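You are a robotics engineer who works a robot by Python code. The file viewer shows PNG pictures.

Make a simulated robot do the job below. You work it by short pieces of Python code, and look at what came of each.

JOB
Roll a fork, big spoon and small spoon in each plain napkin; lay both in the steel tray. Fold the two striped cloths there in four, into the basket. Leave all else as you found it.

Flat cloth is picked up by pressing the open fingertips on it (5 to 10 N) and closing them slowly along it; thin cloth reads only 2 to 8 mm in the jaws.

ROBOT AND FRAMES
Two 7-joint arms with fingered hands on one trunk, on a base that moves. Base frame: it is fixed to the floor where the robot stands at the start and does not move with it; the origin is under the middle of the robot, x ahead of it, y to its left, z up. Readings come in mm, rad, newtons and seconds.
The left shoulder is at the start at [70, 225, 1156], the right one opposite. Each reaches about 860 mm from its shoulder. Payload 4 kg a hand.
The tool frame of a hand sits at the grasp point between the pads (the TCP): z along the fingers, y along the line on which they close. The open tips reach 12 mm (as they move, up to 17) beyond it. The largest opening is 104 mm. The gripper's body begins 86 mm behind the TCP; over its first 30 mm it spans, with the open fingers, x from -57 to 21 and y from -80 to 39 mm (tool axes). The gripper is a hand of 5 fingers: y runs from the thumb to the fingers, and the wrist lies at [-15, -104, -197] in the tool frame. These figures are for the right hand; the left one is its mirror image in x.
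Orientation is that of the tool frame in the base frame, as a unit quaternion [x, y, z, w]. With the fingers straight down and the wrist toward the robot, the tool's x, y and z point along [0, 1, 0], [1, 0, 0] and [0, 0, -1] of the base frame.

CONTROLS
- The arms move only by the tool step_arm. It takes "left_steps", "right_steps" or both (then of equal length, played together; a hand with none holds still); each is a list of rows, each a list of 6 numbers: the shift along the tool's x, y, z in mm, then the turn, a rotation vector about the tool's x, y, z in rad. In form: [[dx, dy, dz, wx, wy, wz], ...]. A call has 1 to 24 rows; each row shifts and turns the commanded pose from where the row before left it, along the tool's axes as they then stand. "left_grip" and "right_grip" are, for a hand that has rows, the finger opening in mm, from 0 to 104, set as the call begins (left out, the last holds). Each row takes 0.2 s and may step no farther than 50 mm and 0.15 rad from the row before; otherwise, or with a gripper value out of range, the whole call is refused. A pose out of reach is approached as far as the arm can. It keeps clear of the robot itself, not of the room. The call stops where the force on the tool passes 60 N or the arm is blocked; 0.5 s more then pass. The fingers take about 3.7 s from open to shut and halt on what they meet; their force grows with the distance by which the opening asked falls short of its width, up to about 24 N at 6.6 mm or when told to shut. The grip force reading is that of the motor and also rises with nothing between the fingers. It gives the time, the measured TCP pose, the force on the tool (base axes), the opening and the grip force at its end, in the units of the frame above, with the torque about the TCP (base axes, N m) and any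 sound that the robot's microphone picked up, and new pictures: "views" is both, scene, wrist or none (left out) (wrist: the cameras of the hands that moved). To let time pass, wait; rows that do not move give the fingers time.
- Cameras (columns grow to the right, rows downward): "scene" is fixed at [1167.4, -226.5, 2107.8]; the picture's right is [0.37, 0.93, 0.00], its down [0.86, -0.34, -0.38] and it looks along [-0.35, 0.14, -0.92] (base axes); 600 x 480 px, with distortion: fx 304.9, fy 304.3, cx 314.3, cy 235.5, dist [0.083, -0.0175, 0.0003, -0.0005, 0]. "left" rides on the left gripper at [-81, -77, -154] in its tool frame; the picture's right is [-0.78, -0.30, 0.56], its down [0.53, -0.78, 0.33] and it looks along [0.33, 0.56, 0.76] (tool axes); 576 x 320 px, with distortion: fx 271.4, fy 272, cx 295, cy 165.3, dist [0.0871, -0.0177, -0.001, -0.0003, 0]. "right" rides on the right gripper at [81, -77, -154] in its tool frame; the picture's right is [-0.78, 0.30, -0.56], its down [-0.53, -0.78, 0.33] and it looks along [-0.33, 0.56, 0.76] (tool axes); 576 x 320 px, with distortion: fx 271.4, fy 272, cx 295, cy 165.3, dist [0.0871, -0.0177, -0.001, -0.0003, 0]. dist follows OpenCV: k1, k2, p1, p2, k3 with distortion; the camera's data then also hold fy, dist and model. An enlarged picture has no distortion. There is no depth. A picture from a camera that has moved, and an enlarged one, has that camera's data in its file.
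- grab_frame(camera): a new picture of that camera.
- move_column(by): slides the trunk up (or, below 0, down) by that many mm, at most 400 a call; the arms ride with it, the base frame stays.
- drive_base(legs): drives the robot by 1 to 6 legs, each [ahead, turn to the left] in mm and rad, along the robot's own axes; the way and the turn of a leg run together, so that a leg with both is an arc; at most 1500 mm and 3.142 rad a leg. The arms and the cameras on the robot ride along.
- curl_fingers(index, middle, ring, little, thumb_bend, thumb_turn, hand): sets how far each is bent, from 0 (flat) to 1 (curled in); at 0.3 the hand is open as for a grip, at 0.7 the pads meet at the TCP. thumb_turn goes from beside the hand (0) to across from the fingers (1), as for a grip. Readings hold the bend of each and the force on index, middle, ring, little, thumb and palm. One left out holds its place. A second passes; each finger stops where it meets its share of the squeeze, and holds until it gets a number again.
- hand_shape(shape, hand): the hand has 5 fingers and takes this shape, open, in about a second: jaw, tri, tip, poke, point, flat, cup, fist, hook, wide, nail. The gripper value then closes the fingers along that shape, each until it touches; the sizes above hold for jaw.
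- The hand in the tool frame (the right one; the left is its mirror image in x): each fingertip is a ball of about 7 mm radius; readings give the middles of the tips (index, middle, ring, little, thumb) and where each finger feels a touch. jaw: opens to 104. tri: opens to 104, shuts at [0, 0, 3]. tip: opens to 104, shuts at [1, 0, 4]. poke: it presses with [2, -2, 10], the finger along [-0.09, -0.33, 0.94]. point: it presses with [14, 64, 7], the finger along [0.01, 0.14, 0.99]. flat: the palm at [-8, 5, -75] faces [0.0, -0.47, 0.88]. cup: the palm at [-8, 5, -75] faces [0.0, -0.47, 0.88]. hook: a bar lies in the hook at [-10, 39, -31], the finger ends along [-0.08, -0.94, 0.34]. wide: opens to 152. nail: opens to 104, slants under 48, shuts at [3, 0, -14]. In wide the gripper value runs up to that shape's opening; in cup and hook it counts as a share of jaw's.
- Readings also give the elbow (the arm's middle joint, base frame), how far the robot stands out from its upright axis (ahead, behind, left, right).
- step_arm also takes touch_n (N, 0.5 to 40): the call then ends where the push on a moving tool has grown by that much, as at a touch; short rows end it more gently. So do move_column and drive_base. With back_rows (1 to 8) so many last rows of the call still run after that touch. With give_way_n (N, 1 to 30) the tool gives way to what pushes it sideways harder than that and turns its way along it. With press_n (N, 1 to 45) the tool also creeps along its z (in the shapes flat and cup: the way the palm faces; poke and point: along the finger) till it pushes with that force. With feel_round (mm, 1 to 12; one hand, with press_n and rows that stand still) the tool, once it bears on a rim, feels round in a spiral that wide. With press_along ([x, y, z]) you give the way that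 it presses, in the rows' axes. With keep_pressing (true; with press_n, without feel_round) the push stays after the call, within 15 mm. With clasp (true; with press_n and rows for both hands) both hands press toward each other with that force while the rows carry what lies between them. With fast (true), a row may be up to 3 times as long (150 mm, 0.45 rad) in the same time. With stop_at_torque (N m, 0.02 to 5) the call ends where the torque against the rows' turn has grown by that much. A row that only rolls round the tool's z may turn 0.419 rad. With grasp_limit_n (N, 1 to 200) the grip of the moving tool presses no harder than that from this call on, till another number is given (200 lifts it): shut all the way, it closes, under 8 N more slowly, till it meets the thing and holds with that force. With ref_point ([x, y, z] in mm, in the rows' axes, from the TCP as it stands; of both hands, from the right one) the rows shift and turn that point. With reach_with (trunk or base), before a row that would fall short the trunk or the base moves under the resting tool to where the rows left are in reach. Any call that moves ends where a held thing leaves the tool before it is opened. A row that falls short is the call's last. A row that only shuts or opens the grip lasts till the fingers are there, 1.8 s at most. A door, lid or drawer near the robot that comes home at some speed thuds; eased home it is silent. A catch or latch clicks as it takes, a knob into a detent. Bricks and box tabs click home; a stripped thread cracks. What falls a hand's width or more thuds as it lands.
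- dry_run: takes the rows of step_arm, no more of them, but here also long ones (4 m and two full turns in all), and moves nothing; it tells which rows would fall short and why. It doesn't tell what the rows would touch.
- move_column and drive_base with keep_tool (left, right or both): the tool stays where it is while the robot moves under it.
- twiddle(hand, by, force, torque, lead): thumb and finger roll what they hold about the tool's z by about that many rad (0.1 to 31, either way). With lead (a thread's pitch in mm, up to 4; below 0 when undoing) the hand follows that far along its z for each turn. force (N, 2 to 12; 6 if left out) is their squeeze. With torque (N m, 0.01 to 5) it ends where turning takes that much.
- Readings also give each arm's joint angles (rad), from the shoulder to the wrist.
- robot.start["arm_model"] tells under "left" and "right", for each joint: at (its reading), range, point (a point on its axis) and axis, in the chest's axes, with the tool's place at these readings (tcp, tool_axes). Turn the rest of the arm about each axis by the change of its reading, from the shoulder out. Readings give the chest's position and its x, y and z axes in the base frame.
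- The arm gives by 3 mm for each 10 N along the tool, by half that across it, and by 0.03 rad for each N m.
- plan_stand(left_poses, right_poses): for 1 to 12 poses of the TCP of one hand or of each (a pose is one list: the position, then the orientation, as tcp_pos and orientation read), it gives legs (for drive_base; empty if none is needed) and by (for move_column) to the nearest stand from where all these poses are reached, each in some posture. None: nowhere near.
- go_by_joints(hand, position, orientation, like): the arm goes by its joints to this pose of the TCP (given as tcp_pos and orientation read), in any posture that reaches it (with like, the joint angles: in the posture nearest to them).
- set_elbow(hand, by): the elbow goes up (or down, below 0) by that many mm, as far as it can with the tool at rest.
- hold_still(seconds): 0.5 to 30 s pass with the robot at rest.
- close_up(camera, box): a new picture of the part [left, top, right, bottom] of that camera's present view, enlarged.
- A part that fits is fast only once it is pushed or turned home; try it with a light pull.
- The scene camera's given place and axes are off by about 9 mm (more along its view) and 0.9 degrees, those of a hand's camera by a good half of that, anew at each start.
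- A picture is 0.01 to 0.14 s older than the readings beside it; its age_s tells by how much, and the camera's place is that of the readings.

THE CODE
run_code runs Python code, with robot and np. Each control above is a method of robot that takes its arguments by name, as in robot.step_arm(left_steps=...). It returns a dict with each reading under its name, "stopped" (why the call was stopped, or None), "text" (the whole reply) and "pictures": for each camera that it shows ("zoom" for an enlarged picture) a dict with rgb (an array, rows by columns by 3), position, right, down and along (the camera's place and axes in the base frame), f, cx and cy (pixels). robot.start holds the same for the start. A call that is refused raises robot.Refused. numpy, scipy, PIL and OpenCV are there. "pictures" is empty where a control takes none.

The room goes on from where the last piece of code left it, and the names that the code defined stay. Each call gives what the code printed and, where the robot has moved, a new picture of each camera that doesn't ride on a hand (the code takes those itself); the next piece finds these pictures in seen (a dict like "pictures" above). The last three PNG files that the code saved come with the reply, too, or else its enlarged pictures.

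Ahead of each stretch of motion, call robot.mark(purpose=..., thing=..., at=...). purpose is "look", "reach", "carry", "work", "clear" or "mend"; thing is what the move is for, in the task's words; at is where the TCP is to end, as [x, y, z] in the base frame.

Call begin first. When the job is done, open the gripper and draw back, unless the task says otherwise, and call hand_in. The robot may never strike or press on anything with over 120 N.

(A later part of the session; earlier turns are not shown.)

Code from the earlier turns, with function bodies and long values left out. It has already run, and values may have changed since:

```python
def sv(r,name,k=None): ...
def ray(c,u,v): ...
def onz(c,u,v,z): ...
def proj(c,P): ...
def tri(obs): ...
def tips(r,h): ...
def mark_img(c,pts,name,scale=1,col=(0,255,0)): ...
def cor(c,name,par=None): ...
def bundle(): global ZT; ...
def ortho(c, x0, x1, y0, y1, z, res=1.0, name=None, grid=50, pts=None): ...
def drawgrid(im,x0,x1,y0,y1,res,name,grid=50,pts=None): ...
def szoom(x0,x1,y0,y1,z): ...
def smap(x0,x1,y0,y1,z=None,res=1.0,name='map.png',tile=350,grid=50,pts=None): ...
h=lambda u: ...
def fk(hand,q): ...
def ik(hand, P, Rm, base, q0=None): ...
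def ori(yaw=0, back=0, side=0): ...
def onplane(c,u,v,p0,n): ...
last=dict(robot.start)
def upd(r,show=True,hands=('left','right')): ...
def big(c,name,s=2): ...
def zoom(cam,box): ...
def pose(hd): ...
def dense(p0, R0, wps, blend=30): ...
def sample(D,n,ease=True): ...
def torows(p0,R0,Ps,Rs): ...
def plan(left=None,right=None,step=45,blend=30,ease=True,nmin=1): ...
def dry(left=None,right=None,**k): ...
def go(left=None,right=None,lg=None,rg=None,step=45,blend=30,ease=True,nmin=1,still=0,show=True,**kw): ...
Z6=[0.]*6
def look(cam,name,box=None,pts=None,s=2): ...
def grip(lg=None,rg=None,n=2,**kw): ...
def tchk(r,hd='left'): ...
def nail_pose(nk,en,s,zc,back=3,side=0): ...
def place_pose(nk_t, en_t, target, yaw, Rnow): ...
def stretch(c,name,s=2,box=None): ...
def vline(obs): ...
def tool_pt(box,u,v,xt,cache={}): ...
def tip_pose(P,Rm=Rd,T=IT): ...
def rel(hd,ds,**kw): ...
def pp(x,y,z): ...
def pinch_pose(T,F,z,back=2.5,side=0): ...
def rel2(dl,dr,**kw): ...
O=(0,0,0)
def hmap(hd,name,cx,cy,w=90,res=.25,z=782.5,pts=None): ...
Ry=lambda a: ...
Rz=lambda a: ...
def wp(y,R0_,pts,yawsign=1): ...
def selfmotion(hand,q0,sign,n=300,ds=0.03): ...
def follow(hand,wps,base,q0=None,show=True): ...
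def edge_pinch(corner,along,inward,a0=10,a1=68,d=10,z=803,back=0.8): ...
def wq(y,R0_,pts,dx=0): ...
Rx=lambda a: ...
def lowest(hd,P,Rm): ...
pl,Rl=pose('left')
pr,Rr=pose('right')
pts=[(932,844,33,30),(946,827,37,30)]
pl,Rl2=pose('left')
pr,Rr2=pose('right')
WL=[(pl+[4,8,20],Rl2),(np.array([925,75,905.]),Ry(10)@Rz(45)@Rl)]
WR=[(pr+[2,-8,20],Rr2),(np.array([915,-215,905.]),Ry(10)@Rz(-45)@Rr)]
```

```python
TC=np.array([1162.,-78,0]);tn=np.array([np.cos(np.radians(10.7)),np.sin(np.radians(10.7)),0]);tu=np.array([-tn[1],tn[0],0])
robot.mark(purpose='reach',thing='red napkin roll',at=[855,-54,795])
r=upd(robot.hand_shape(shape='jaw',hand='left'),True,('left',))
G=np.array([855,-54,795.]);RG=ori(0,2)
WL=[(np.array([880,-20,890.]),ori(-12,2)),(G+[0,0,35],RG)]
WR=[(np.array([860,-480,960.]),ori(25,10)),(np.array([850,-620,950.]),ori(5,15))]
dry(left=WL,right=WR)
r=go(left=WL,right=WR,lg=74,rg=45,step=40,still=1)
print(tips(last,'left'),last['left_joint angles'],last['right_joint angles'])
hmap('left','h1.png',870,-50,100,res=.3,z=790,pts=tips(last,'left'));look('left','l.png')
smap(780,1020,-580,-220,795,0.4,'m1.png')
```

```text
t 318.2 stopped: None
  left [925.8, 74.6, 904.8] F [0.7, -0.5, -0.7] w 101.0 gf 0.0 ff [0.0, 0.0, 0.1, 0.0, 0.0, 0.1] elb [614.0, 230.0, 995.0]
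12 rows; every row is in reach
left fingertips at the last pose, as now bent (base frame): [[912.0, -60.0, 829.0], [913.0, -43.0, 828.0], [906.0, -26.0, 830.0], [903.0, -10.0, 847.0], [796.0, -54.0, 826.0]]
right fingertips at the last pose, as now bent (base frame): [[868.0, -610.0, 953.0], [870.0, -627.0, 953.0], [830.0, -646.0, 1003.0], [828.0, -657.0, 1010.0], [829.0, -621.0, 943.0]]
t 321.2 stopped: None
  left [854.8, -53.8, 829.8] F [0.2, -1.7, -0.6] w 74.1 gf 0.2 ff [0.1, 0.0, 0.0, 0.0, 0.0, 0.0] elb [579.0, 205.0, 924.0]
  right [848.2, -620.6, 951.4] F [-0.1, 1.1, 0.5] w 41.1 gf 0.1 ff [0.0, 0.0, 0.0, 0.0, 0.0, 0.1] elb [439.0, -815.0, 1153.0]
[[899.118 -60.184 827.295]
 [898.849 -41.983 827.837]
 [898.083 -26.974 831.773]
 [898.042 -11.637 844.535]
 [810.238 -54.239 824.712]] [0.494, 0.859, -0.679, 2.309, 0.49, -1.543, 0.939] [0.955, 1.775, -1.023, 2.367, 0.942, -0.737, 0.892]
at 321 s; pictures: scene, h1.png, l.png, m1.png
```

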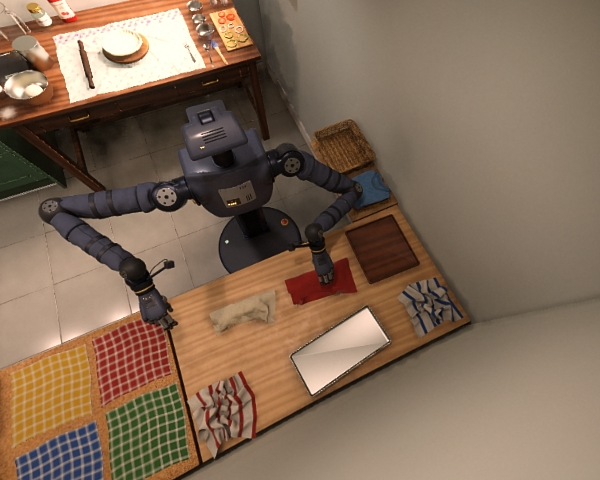

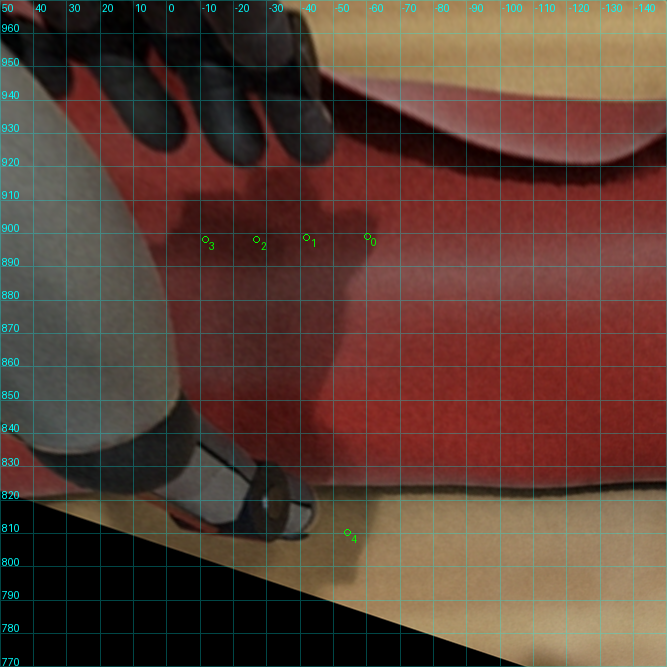

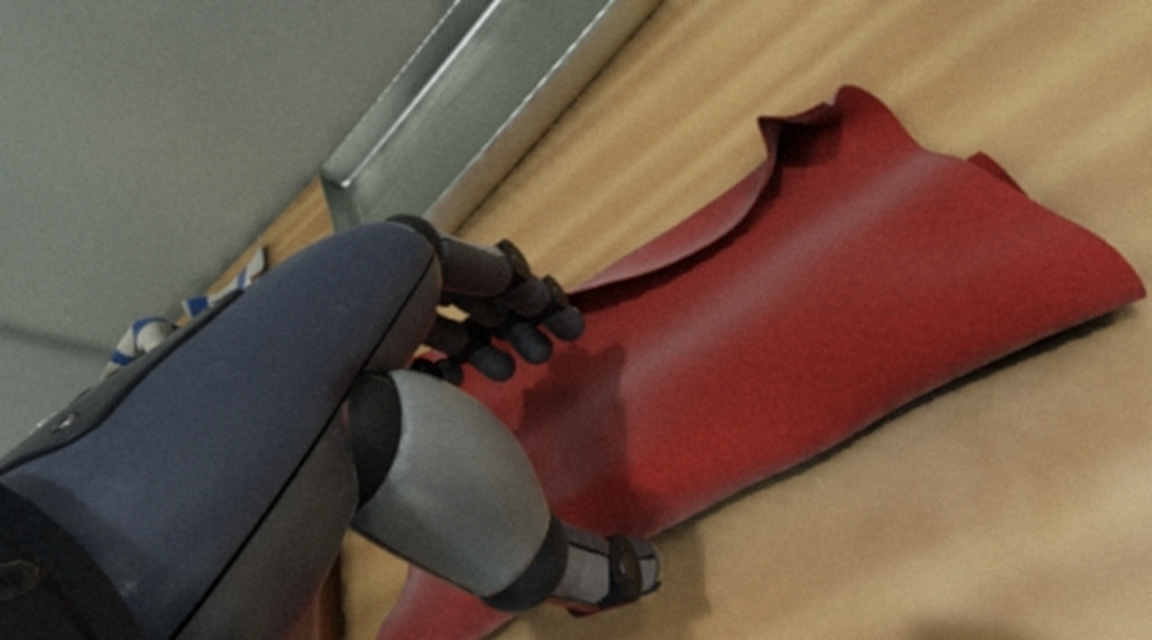

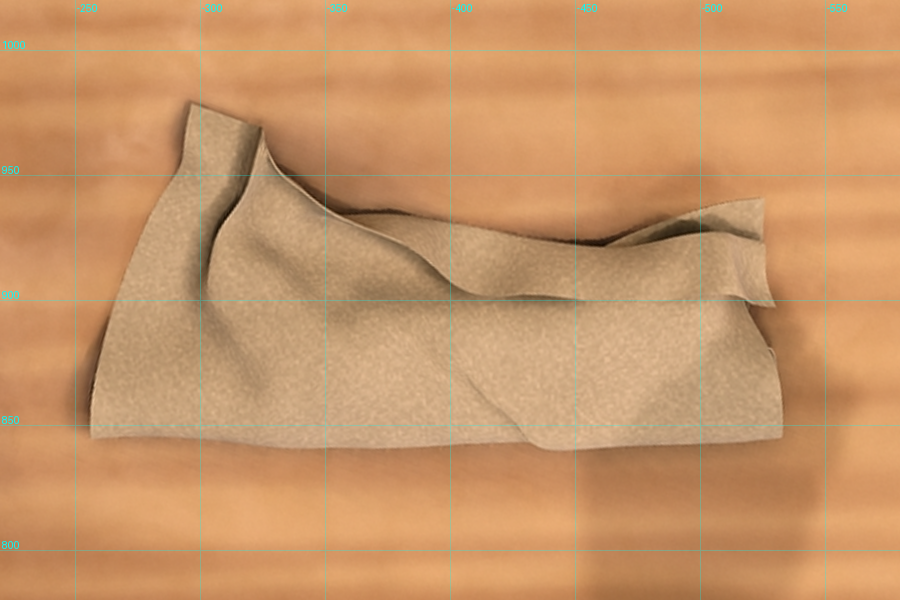

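```python
RG=ori(0,0.5)
r=go(left=[(np.array([855.5,-55,805.]),RG)],step=15)
r=rel('left',[(0,0,-5),(0,0,-4),(0,0,-2)],touch_n=5)
print(tips(last,'left'))
look('left','l0.png')
r=upd(robot.step_arm(left_steps=[Z6]*11,left_grip=0,grasp_limit_n=10),True,('left',))
print(tips(last,'left'),last['left_touch'] if 'left_touch' in r else '')
look('left','l.png');smap(760,1040,-240,130,795,0.4,'m1.png')
```

```text
t 322.0 stopped: None
  left [855.9, -55.0, 804.8] F [1.2, -0.2, 0.1] w 74.1 gf 0.1 ff [0.1, 0.0, 0.0, 0.0, 0.0, 0.0] elb [574.0, 202.0, 917.0]
t 323.0 stopped: None
  left [856.3, -55.4, 794.7] F [-0.5, -0.5, -1.4] w 74.1 gf 0.0 ff [0.1, 0.0, 0.0, 0.0, 0.0, 0.1] elb [570.0, 201.0, 914.0]
[[900.551 -61.88  791.389]
 [900.342 -43.683 792.089]
 [899.685 -28.706 796.165]
 [899.903 -13.479 809.056]
 [811.657 -55.677 790.367]]
t 328.3 stopped: None
  left [855.8, -55.1, 795.3] F [-0.1, -0.2, 0.5] w 0.0 gf 9.8 ff [0.0, 0.0, 0.0, 0.1, 0.9, 0.0] elb [570.0, 201.0, 914.0]
[[855.136 -62.59  792.958]
 [856.359 -43.784 791.556]
 [855.907 -27.198 794.92 ]
 [898.618 -11.95  807.451]
 [839.455 -56.085 791.641]] [None, None, None, None, [-1.1, -10.8, -4.0]]
at 328 s; pictures: scene, l0.png, l.png, m1.png
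```

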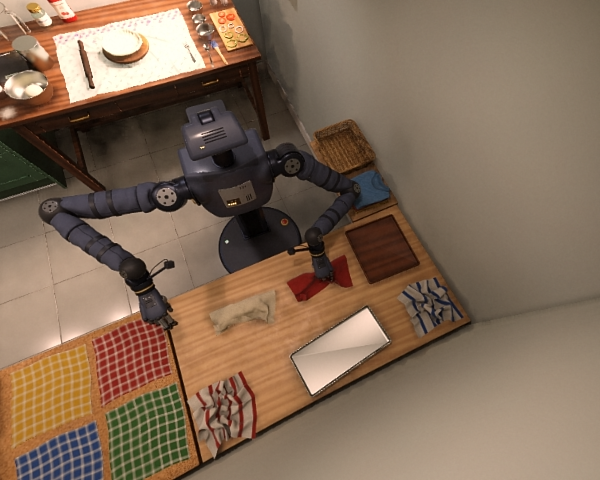

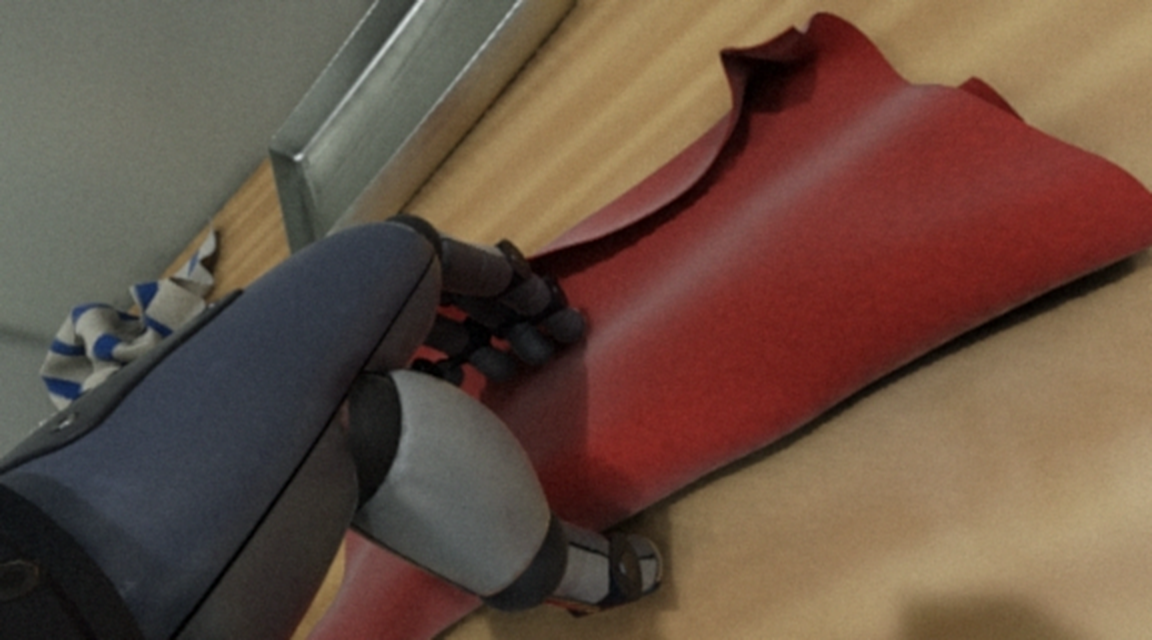

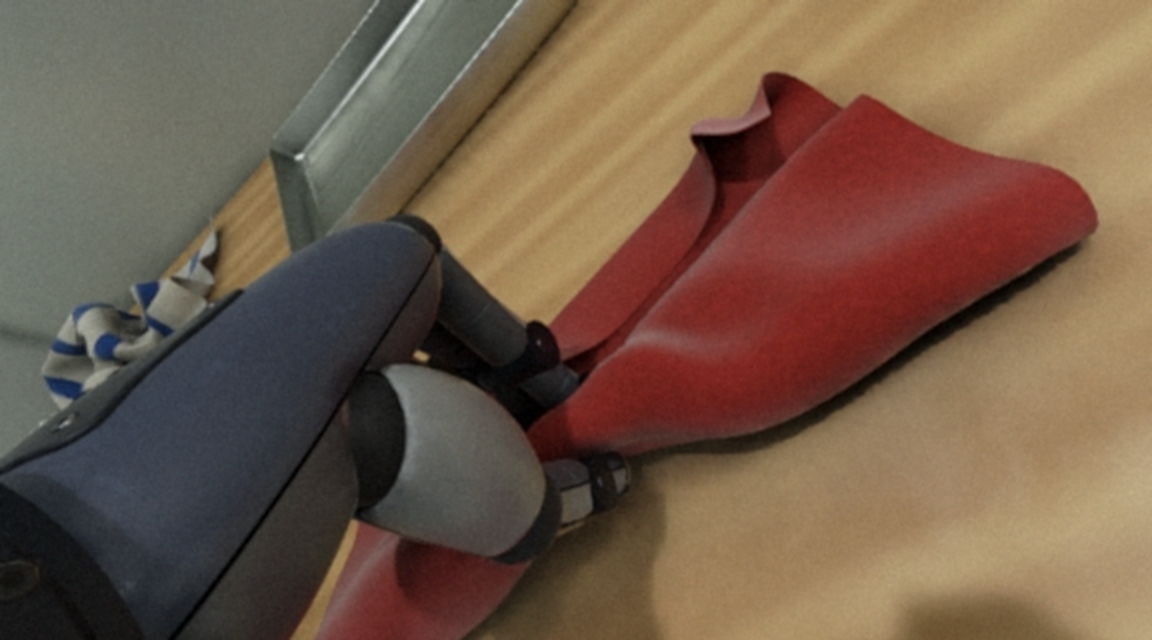

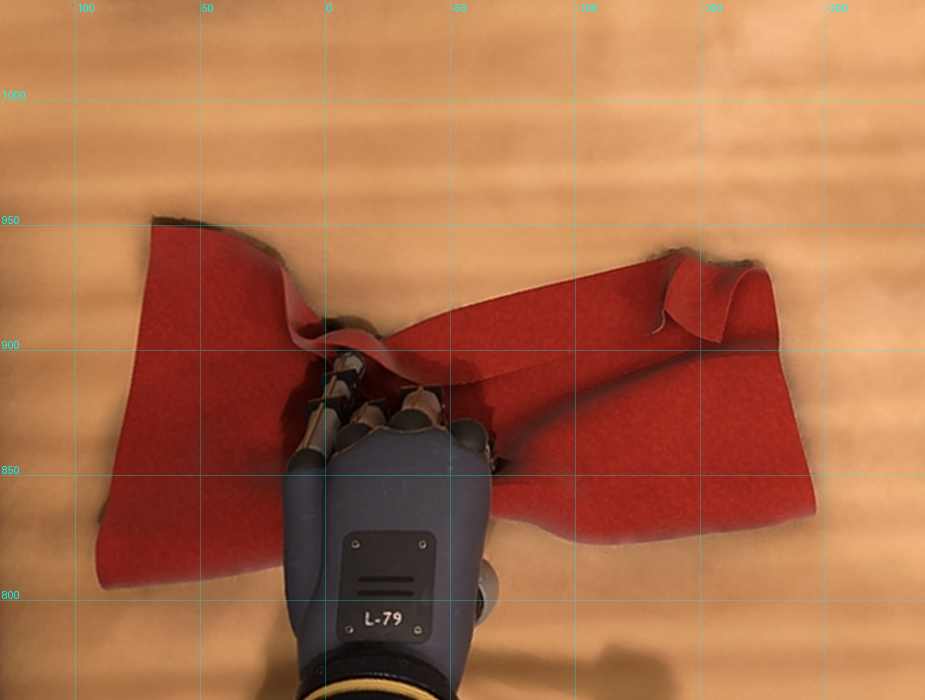

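```python
robot.mark(purpose='carry',thing='red napkin roll to the steel tray',at=[1197,-71,800])
r=rel('left',[(0,0,5),(0,0,10),(1,0,12),(2,0,12),(3,0,12),O,O])
print(tips(last,'left'),last.get('left_mean force'))
look('left','l.png');look('right','r.png');smap(760,1040,-240,130,840,0.4,'m1.png')
```

```text
t 329.8 stopped: None
  left [861.8, -55.1, 845.5] F [0.4, -1.2, -1.4] w 0.0 gf 10.0 ff [0.1, 0.1, 0.0, 0.1, 0.8, 0.0] elb [595.0, 201.0, 929.0]
[[861.133 -62.587 843.148]
 [862.353 -43.779 841.771]
 [861.906 -27.198 845.159]
 [904.634 -11.966 857.651]
 [845.45  -56.08  841.863]] [0.56, -1.3, -1.52]
at 332 s; pictures: scene, l.png, r.png, m1.png
```

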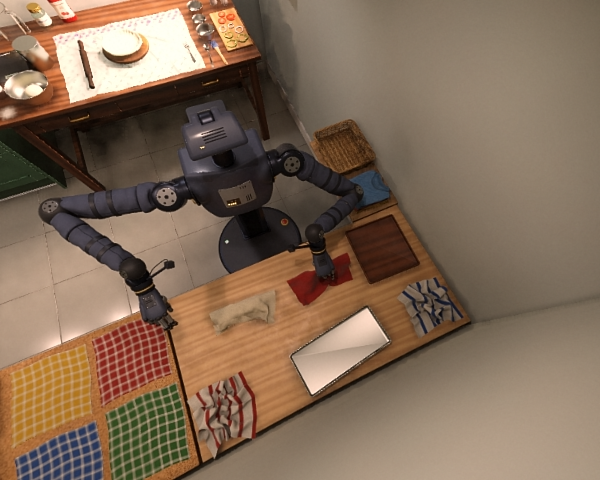

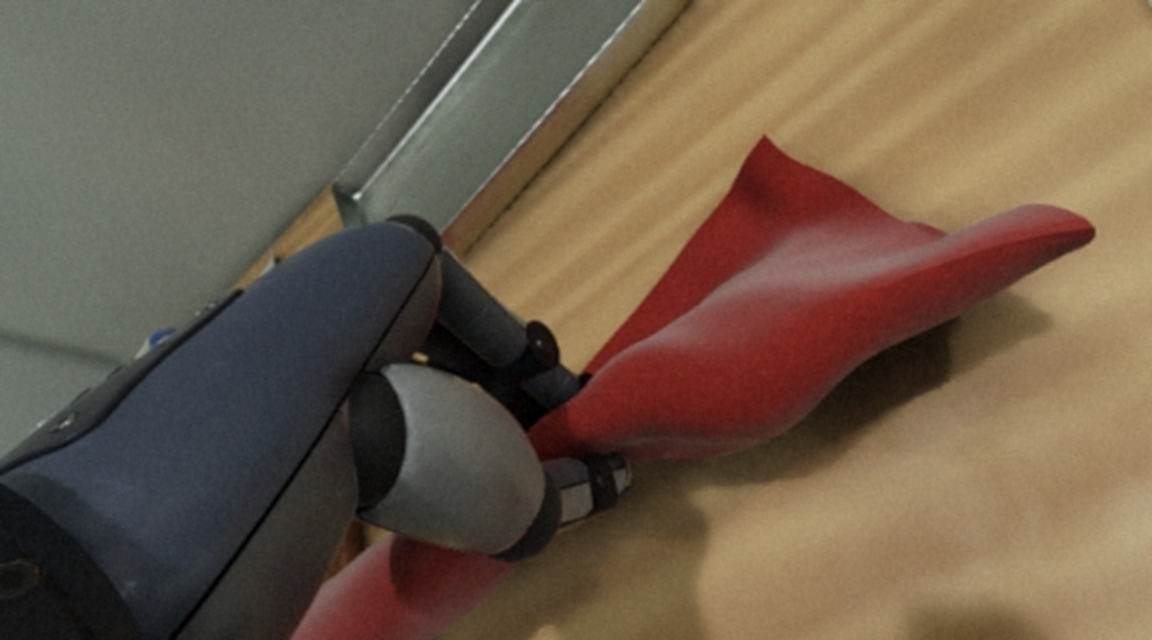

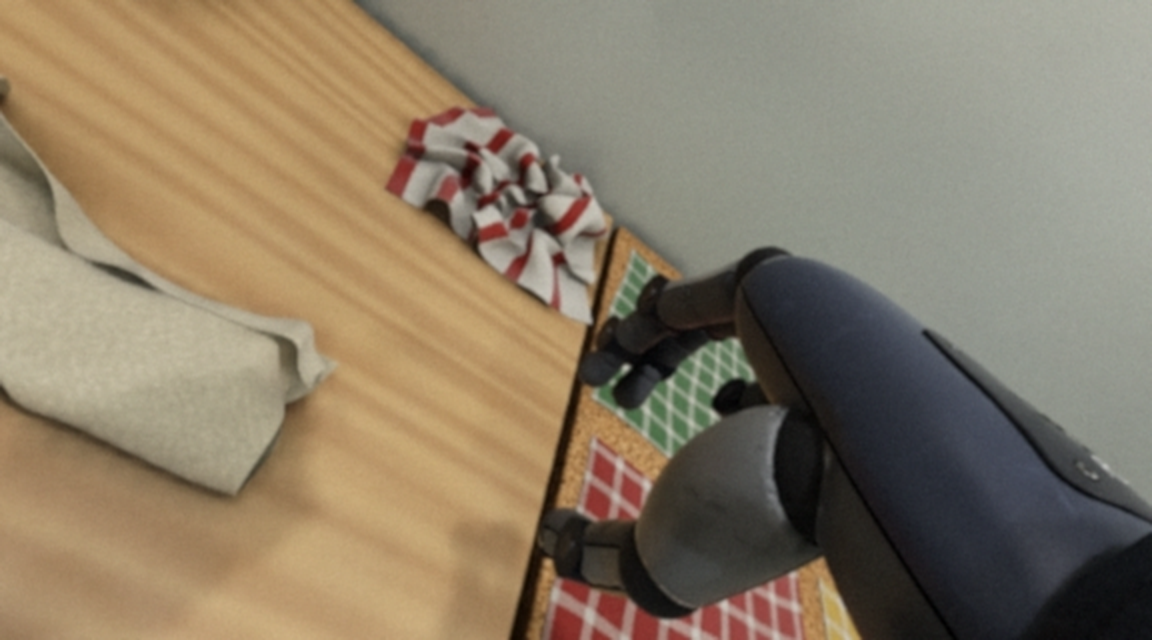

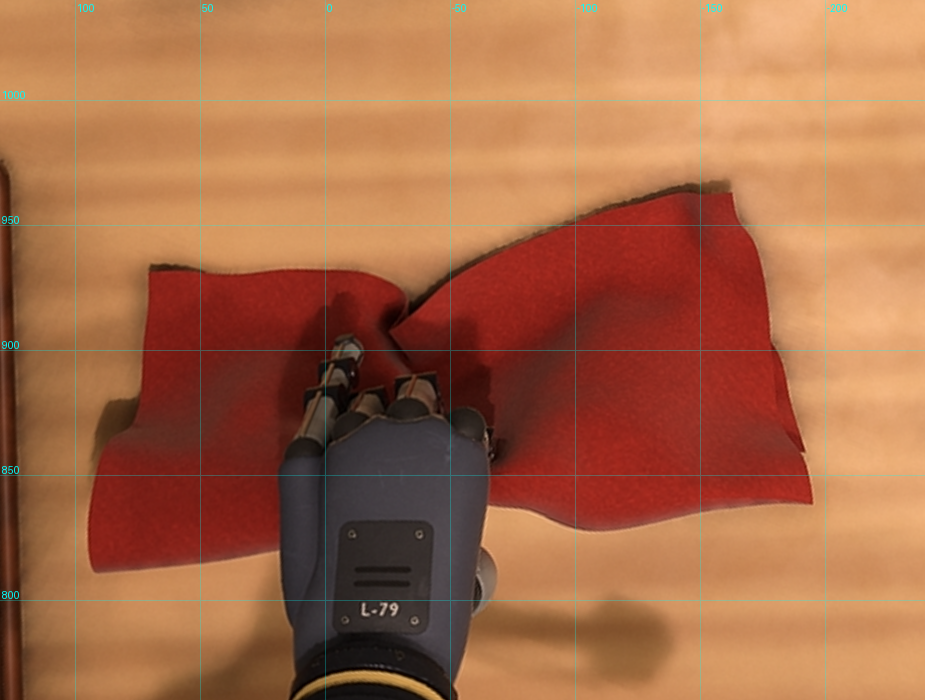

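```python
def TP(n,u,z): return TC+tn*n+tu*u+[0,0,z]
WL=[(np.array([885,-58,880.]),ori(1,4)),(TP(-125,-5,884),ori(7,14))]
W2=[(TP(-85,-5,862),ori(7,14)),(TP(-55,-5,832),ori(7,10)),(TP(-36,-5,802),ori(7,6))]
dry(left=WL+W2)
r=go(left=WL,step=25)
look('left','l.png');smap(920,1240,-260,120,860,0.4,'m1.png')
```

```text
10 rows; every row is in reach
left fingertips at the last pose, as now bent (base frame): [[1129.0, -97.0, 799.0], [1127.0, -79.0, 798.0], [1126.0, -62.0, 801.0], [1164.0, -42.0, 818.0], [1112.0, -93.0, 797.0]]
t 337.9 stopped: None
  left [1040.4, -106.1, 883.8] F [-0.8, -2.7, -1.8] w 0.0 gf 10.3 ff [0.1, 0.0, 0.1, 0.0, 0.9, 0.0] elb [697.0, 104.0, 932.0]
at 339 s; pictures: scene, l.png, m1.png
```

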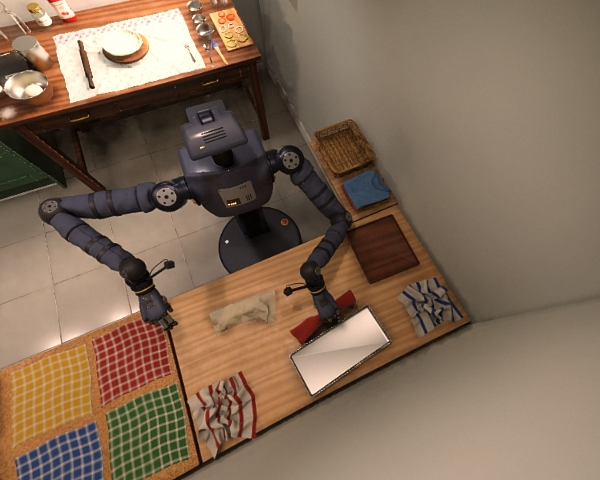

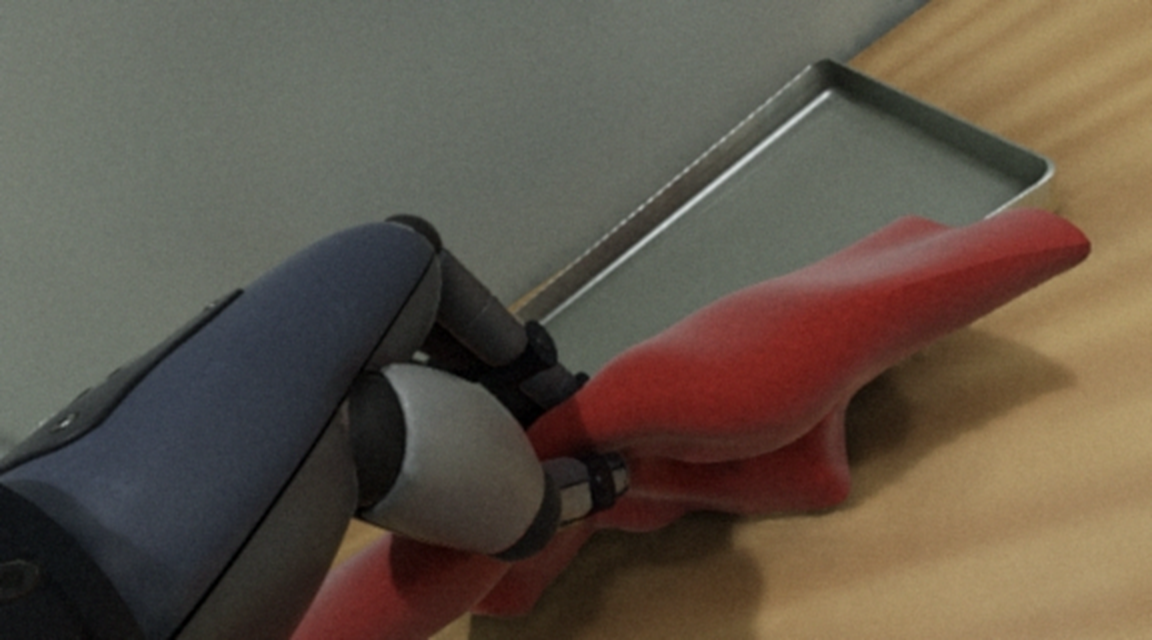

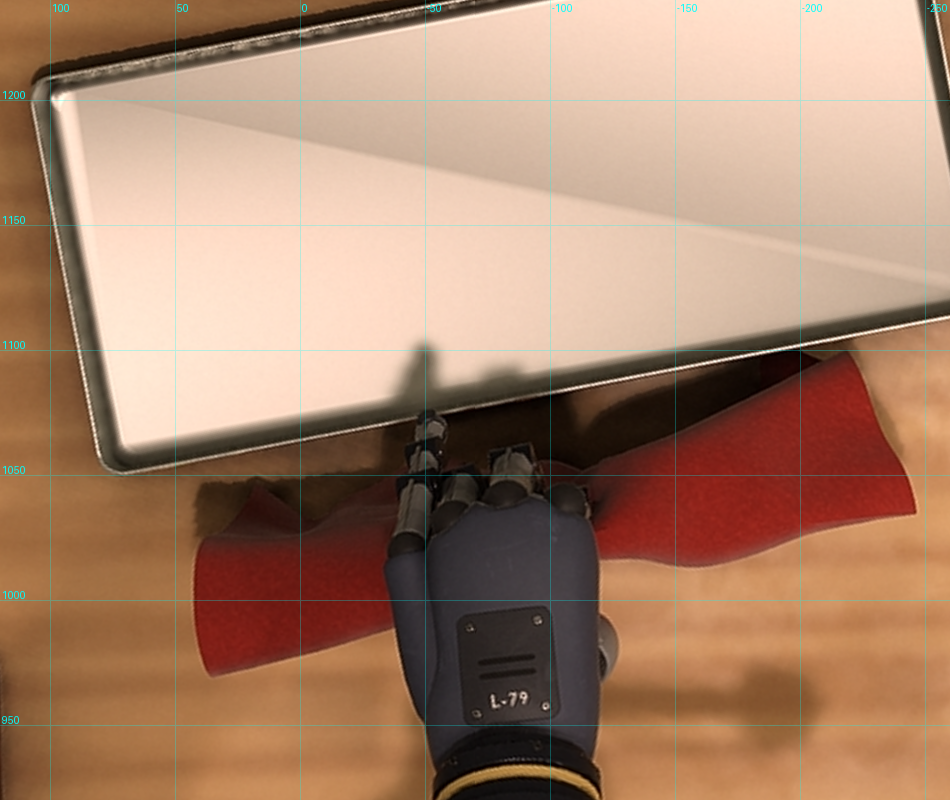

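```python
W2=[(TP(-85,-5,868),ori(4,14)),(TP(-50,-5,845),ori(3.5,12)),(TP(-22,-5,818),ori(3.5,8))]
r=go(left=W2,step=15)
look('left','l.png');smap(1000,1300,-300,140,804,0.45,'m1.png')
```

```text
t 341.8 stopped: None
  left [1141.4, -87.2, 817.8] F [0.2, -1.8, -2.6] w 0.0 gf 9.4 ff [0.0, 0.0, 0.0, 0.0, 0.5, 0.0] elb [734.0, 56.0, 954.0]
at 342 s; pictures: scene, l.png, m1.png
```

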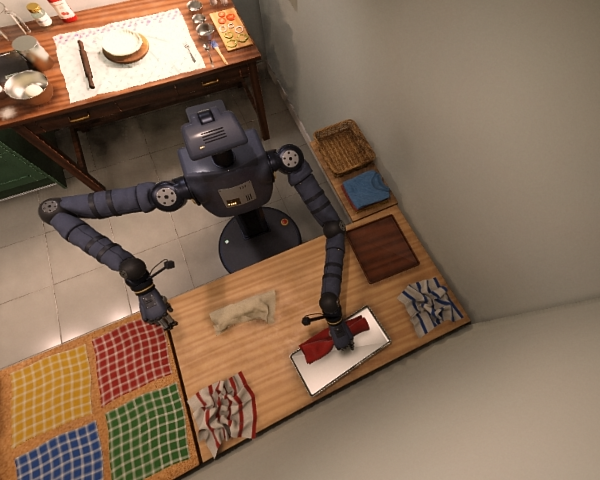

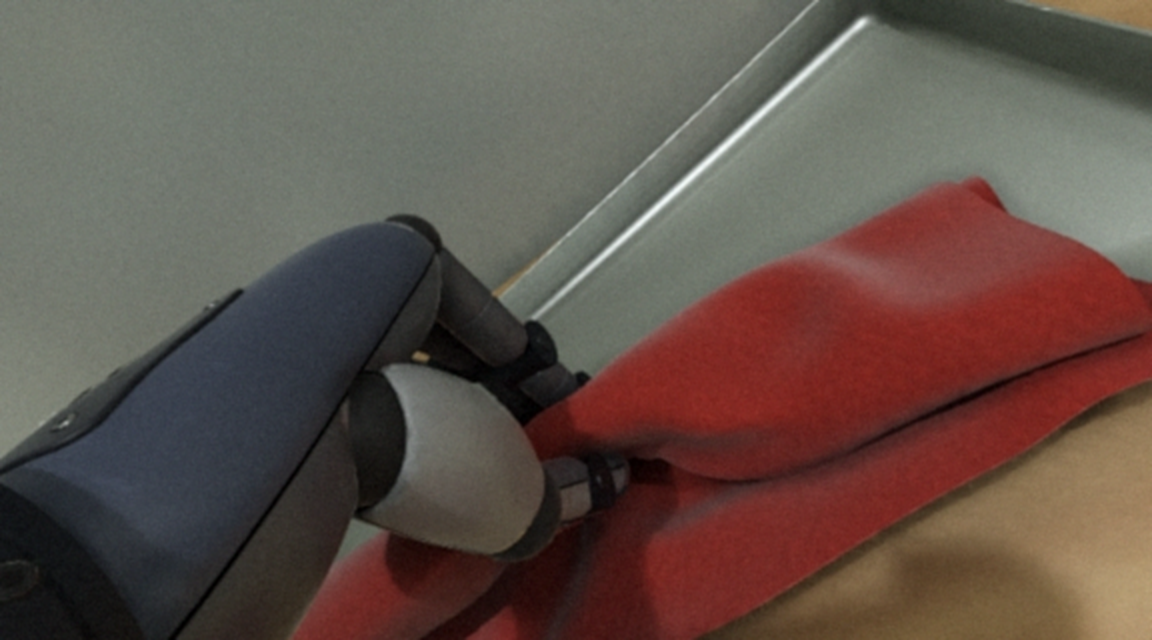

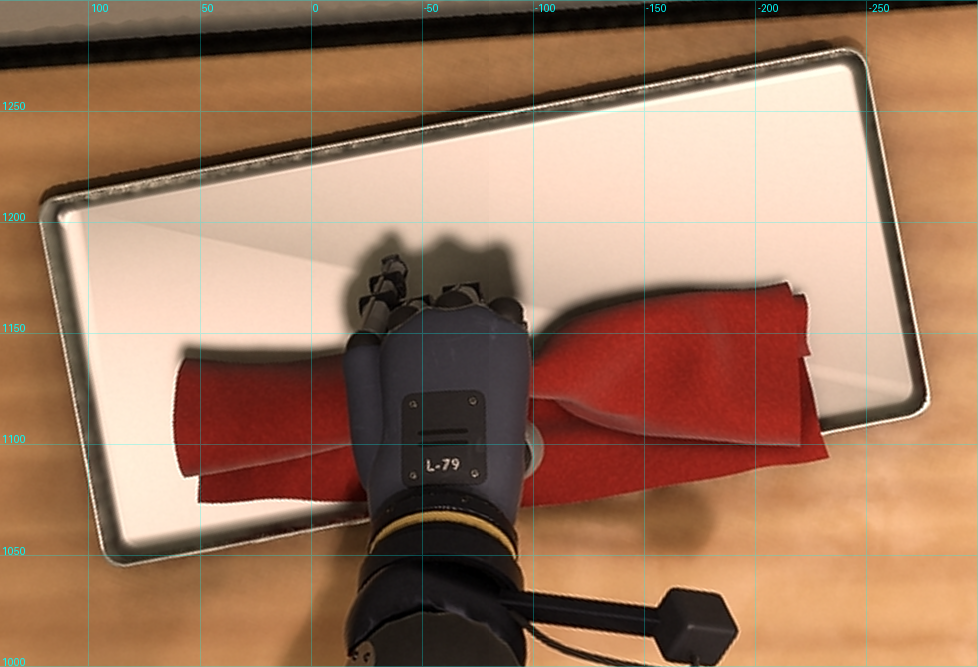

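```python
r=go(left=[(TP(-19,-3,810),ori(8,6)),(TP(-21,-3,802),ori(9,4))],step=6,blend=4,touch_n=6)
look('left','l.png');smap(1000,1300,-300,140,804,0.45,'m1.png')
```

```text
t 344.1 stopped: None
  left [1141.5, -84.8, 802.7] F [1.0, -1.1, -0.8] w 0.0 gf 10.0 ff [0.0, 0.0, 0.0, 0.1, 0.5, 0.0] elb [742.0, 39.0, 957.0]
at 344 s; pictures: scene, l.png, m1.png
```

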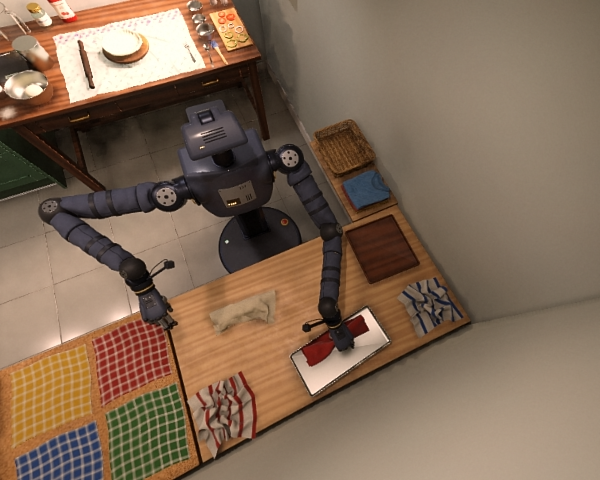

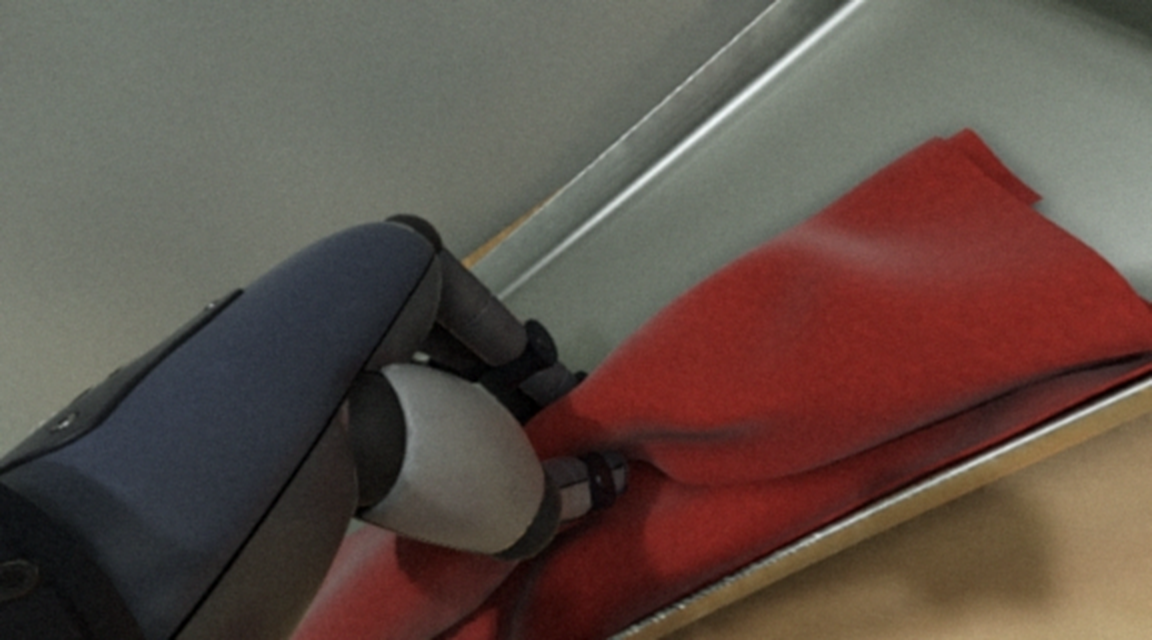

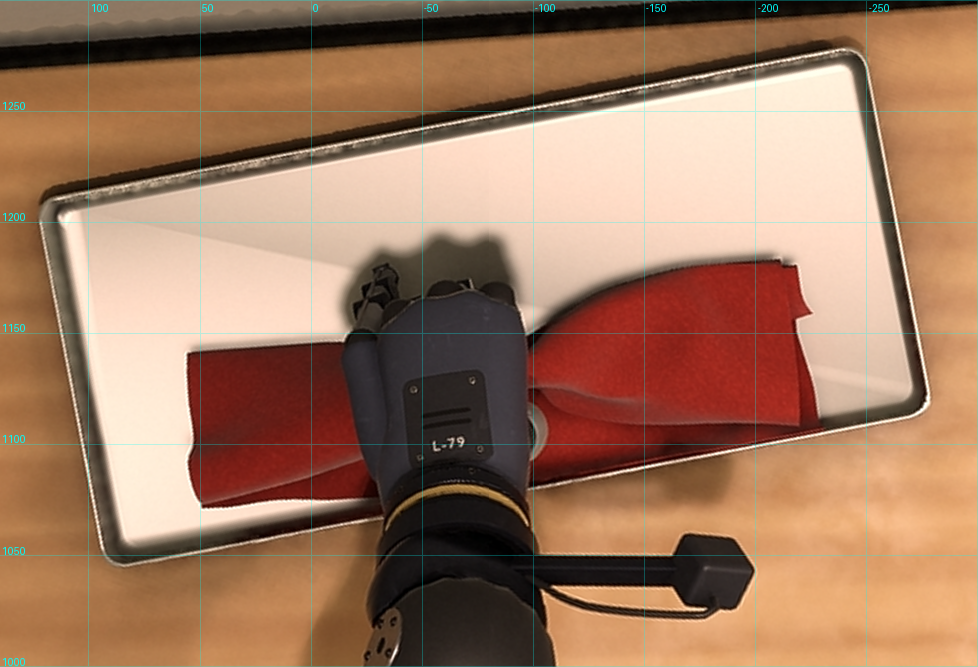

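```python
r=go(left=[(TP(-33,-3,801),ori(9,3)),(TP(-34,-3,798),ori(9,2))],step=5,blend=2,touch_n=6)
robot.mark(purpose='clear',thing='red napkin roll',at=[float(x) for x in TP(-34,-3,870)])
r=upd(robot.step_arm(left_steps=[Z6]*6,left_grip=36),True,('left',))
look('left','l0.png')
r=rel('left',[(0,0,5),(0,0,10),(0,0,15),(-3,0,20),(-8,-5,20)])
look('left','l.png');smap(1000,1300,-300,140,804,0.45,'m1.png')
```

```text
t 345.5 stopped: None
  left [1130.0, -86.9, 800.6] F [1.0, -1.5, 3.3] w 0.0 gf 9.9 ff [0.0, 0.1, 0.0, 0.0, 0.4, 0.0] elb [738.0, 43.0, 953.0]
t 348.6 stopped: None
  left [1130.2, -86.8, 800.9] F [-1.1, -1.5, -0.5] w 36.5 gf 0.1 ff [0.0, 0.0, 0.1, 0.1, 0.1, 0.0] elb [738.0, 43.0, 953.0]
t 350.1 stopped: None
  left [1118.8, -92.5, 867.5] F [-0.5, -0.7, -1.9] w 36.5 gf 0.0 ff [0.0, 0.1, 0.1, 0.0, 0.0, 0.0] elb [745.0, 51.0, 971.0]
at 350 s; pictures: scene, l0.png, l.png, m1.png
```

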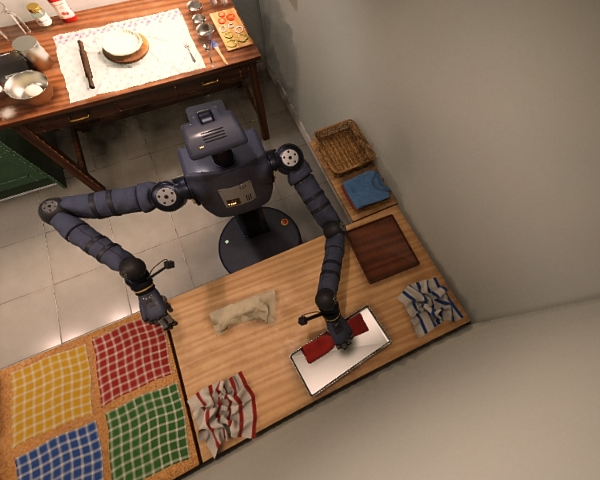

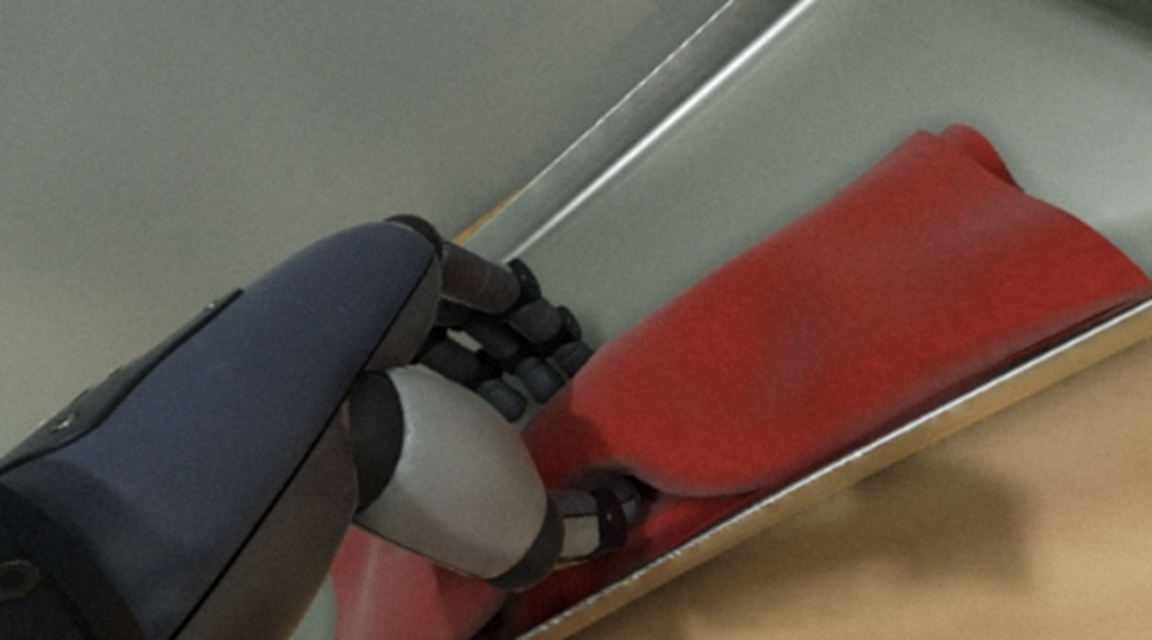

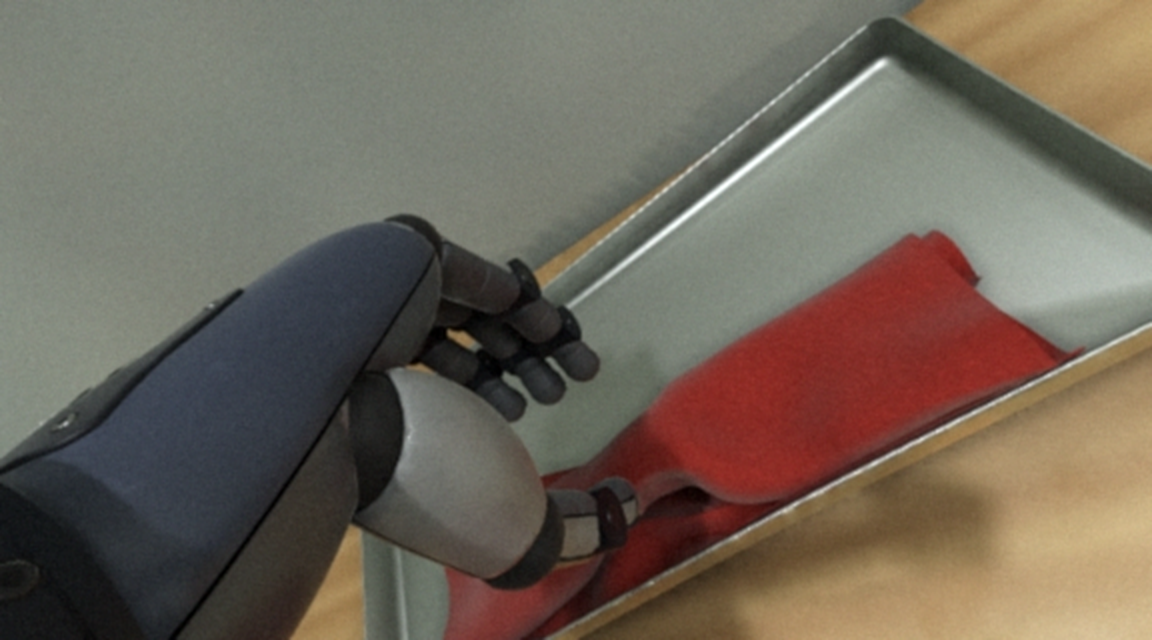

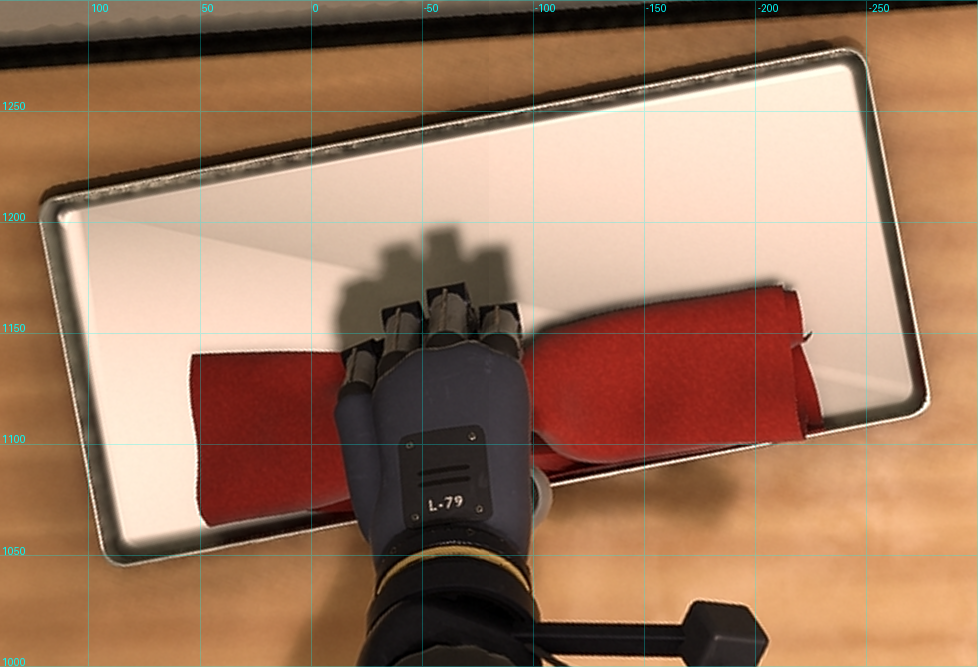

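```python
robot.mark(purpose='reach',thing='beige napkin roll',at=[864,-410,795])
G=np.array([864,-410,795.]);RG=ori(-1,0.5)
WL=[(np.array([980,-270,880.]),ori(2,3)),(G+[10,8,55],RG),(G+[0,0,35],RG)]
dry(left=WL+[(G,RG)])
r=go(left=WL,lg=54,step=40,still=1)
print(tips(last,'left'),last['left_joint angles'])
hmap('left','h1.png',880,-430,100,res=.3,z=795,pts=tips(last,'left'));look('left','l.png')
smap(1000,1300,-300,140,804,0.45,'m1.png')
```

```text
13 rows; every row is in reach
left fingertips at the last pose, as now bent (base frame): [[890.0, -417.0, 793.0], [890.0, -400.0, 793.0], [891.0, -383.0, 797.0], [894.0, -368.0, 809.0], [839.0, -410.0, 794.0]]
t 353.0 stopped: None
  left [864.7, -410.7, 831.6] F [0.7, -1.7, 0.2] w 52.4 gf 0.0 ff [0.0, 0.1, 0.1, 0.0, 0.0, 0.0] elb [755.0, -89.0, 969.0]
[[ 898.126 -416.914  827.333]
 [ 898.083 -400.212  827.856]
 [ 898.928 -383.23   832.483]
 [ 901.113 -368.179  844.114]
 [ 829.914 -410.355  828.453]] [1.096, -0.11, -1.4, 1.613, 0.431, -1.765, 1.456]
at 353 s; pictures: scene, h1.png, l.png, m1.png
```

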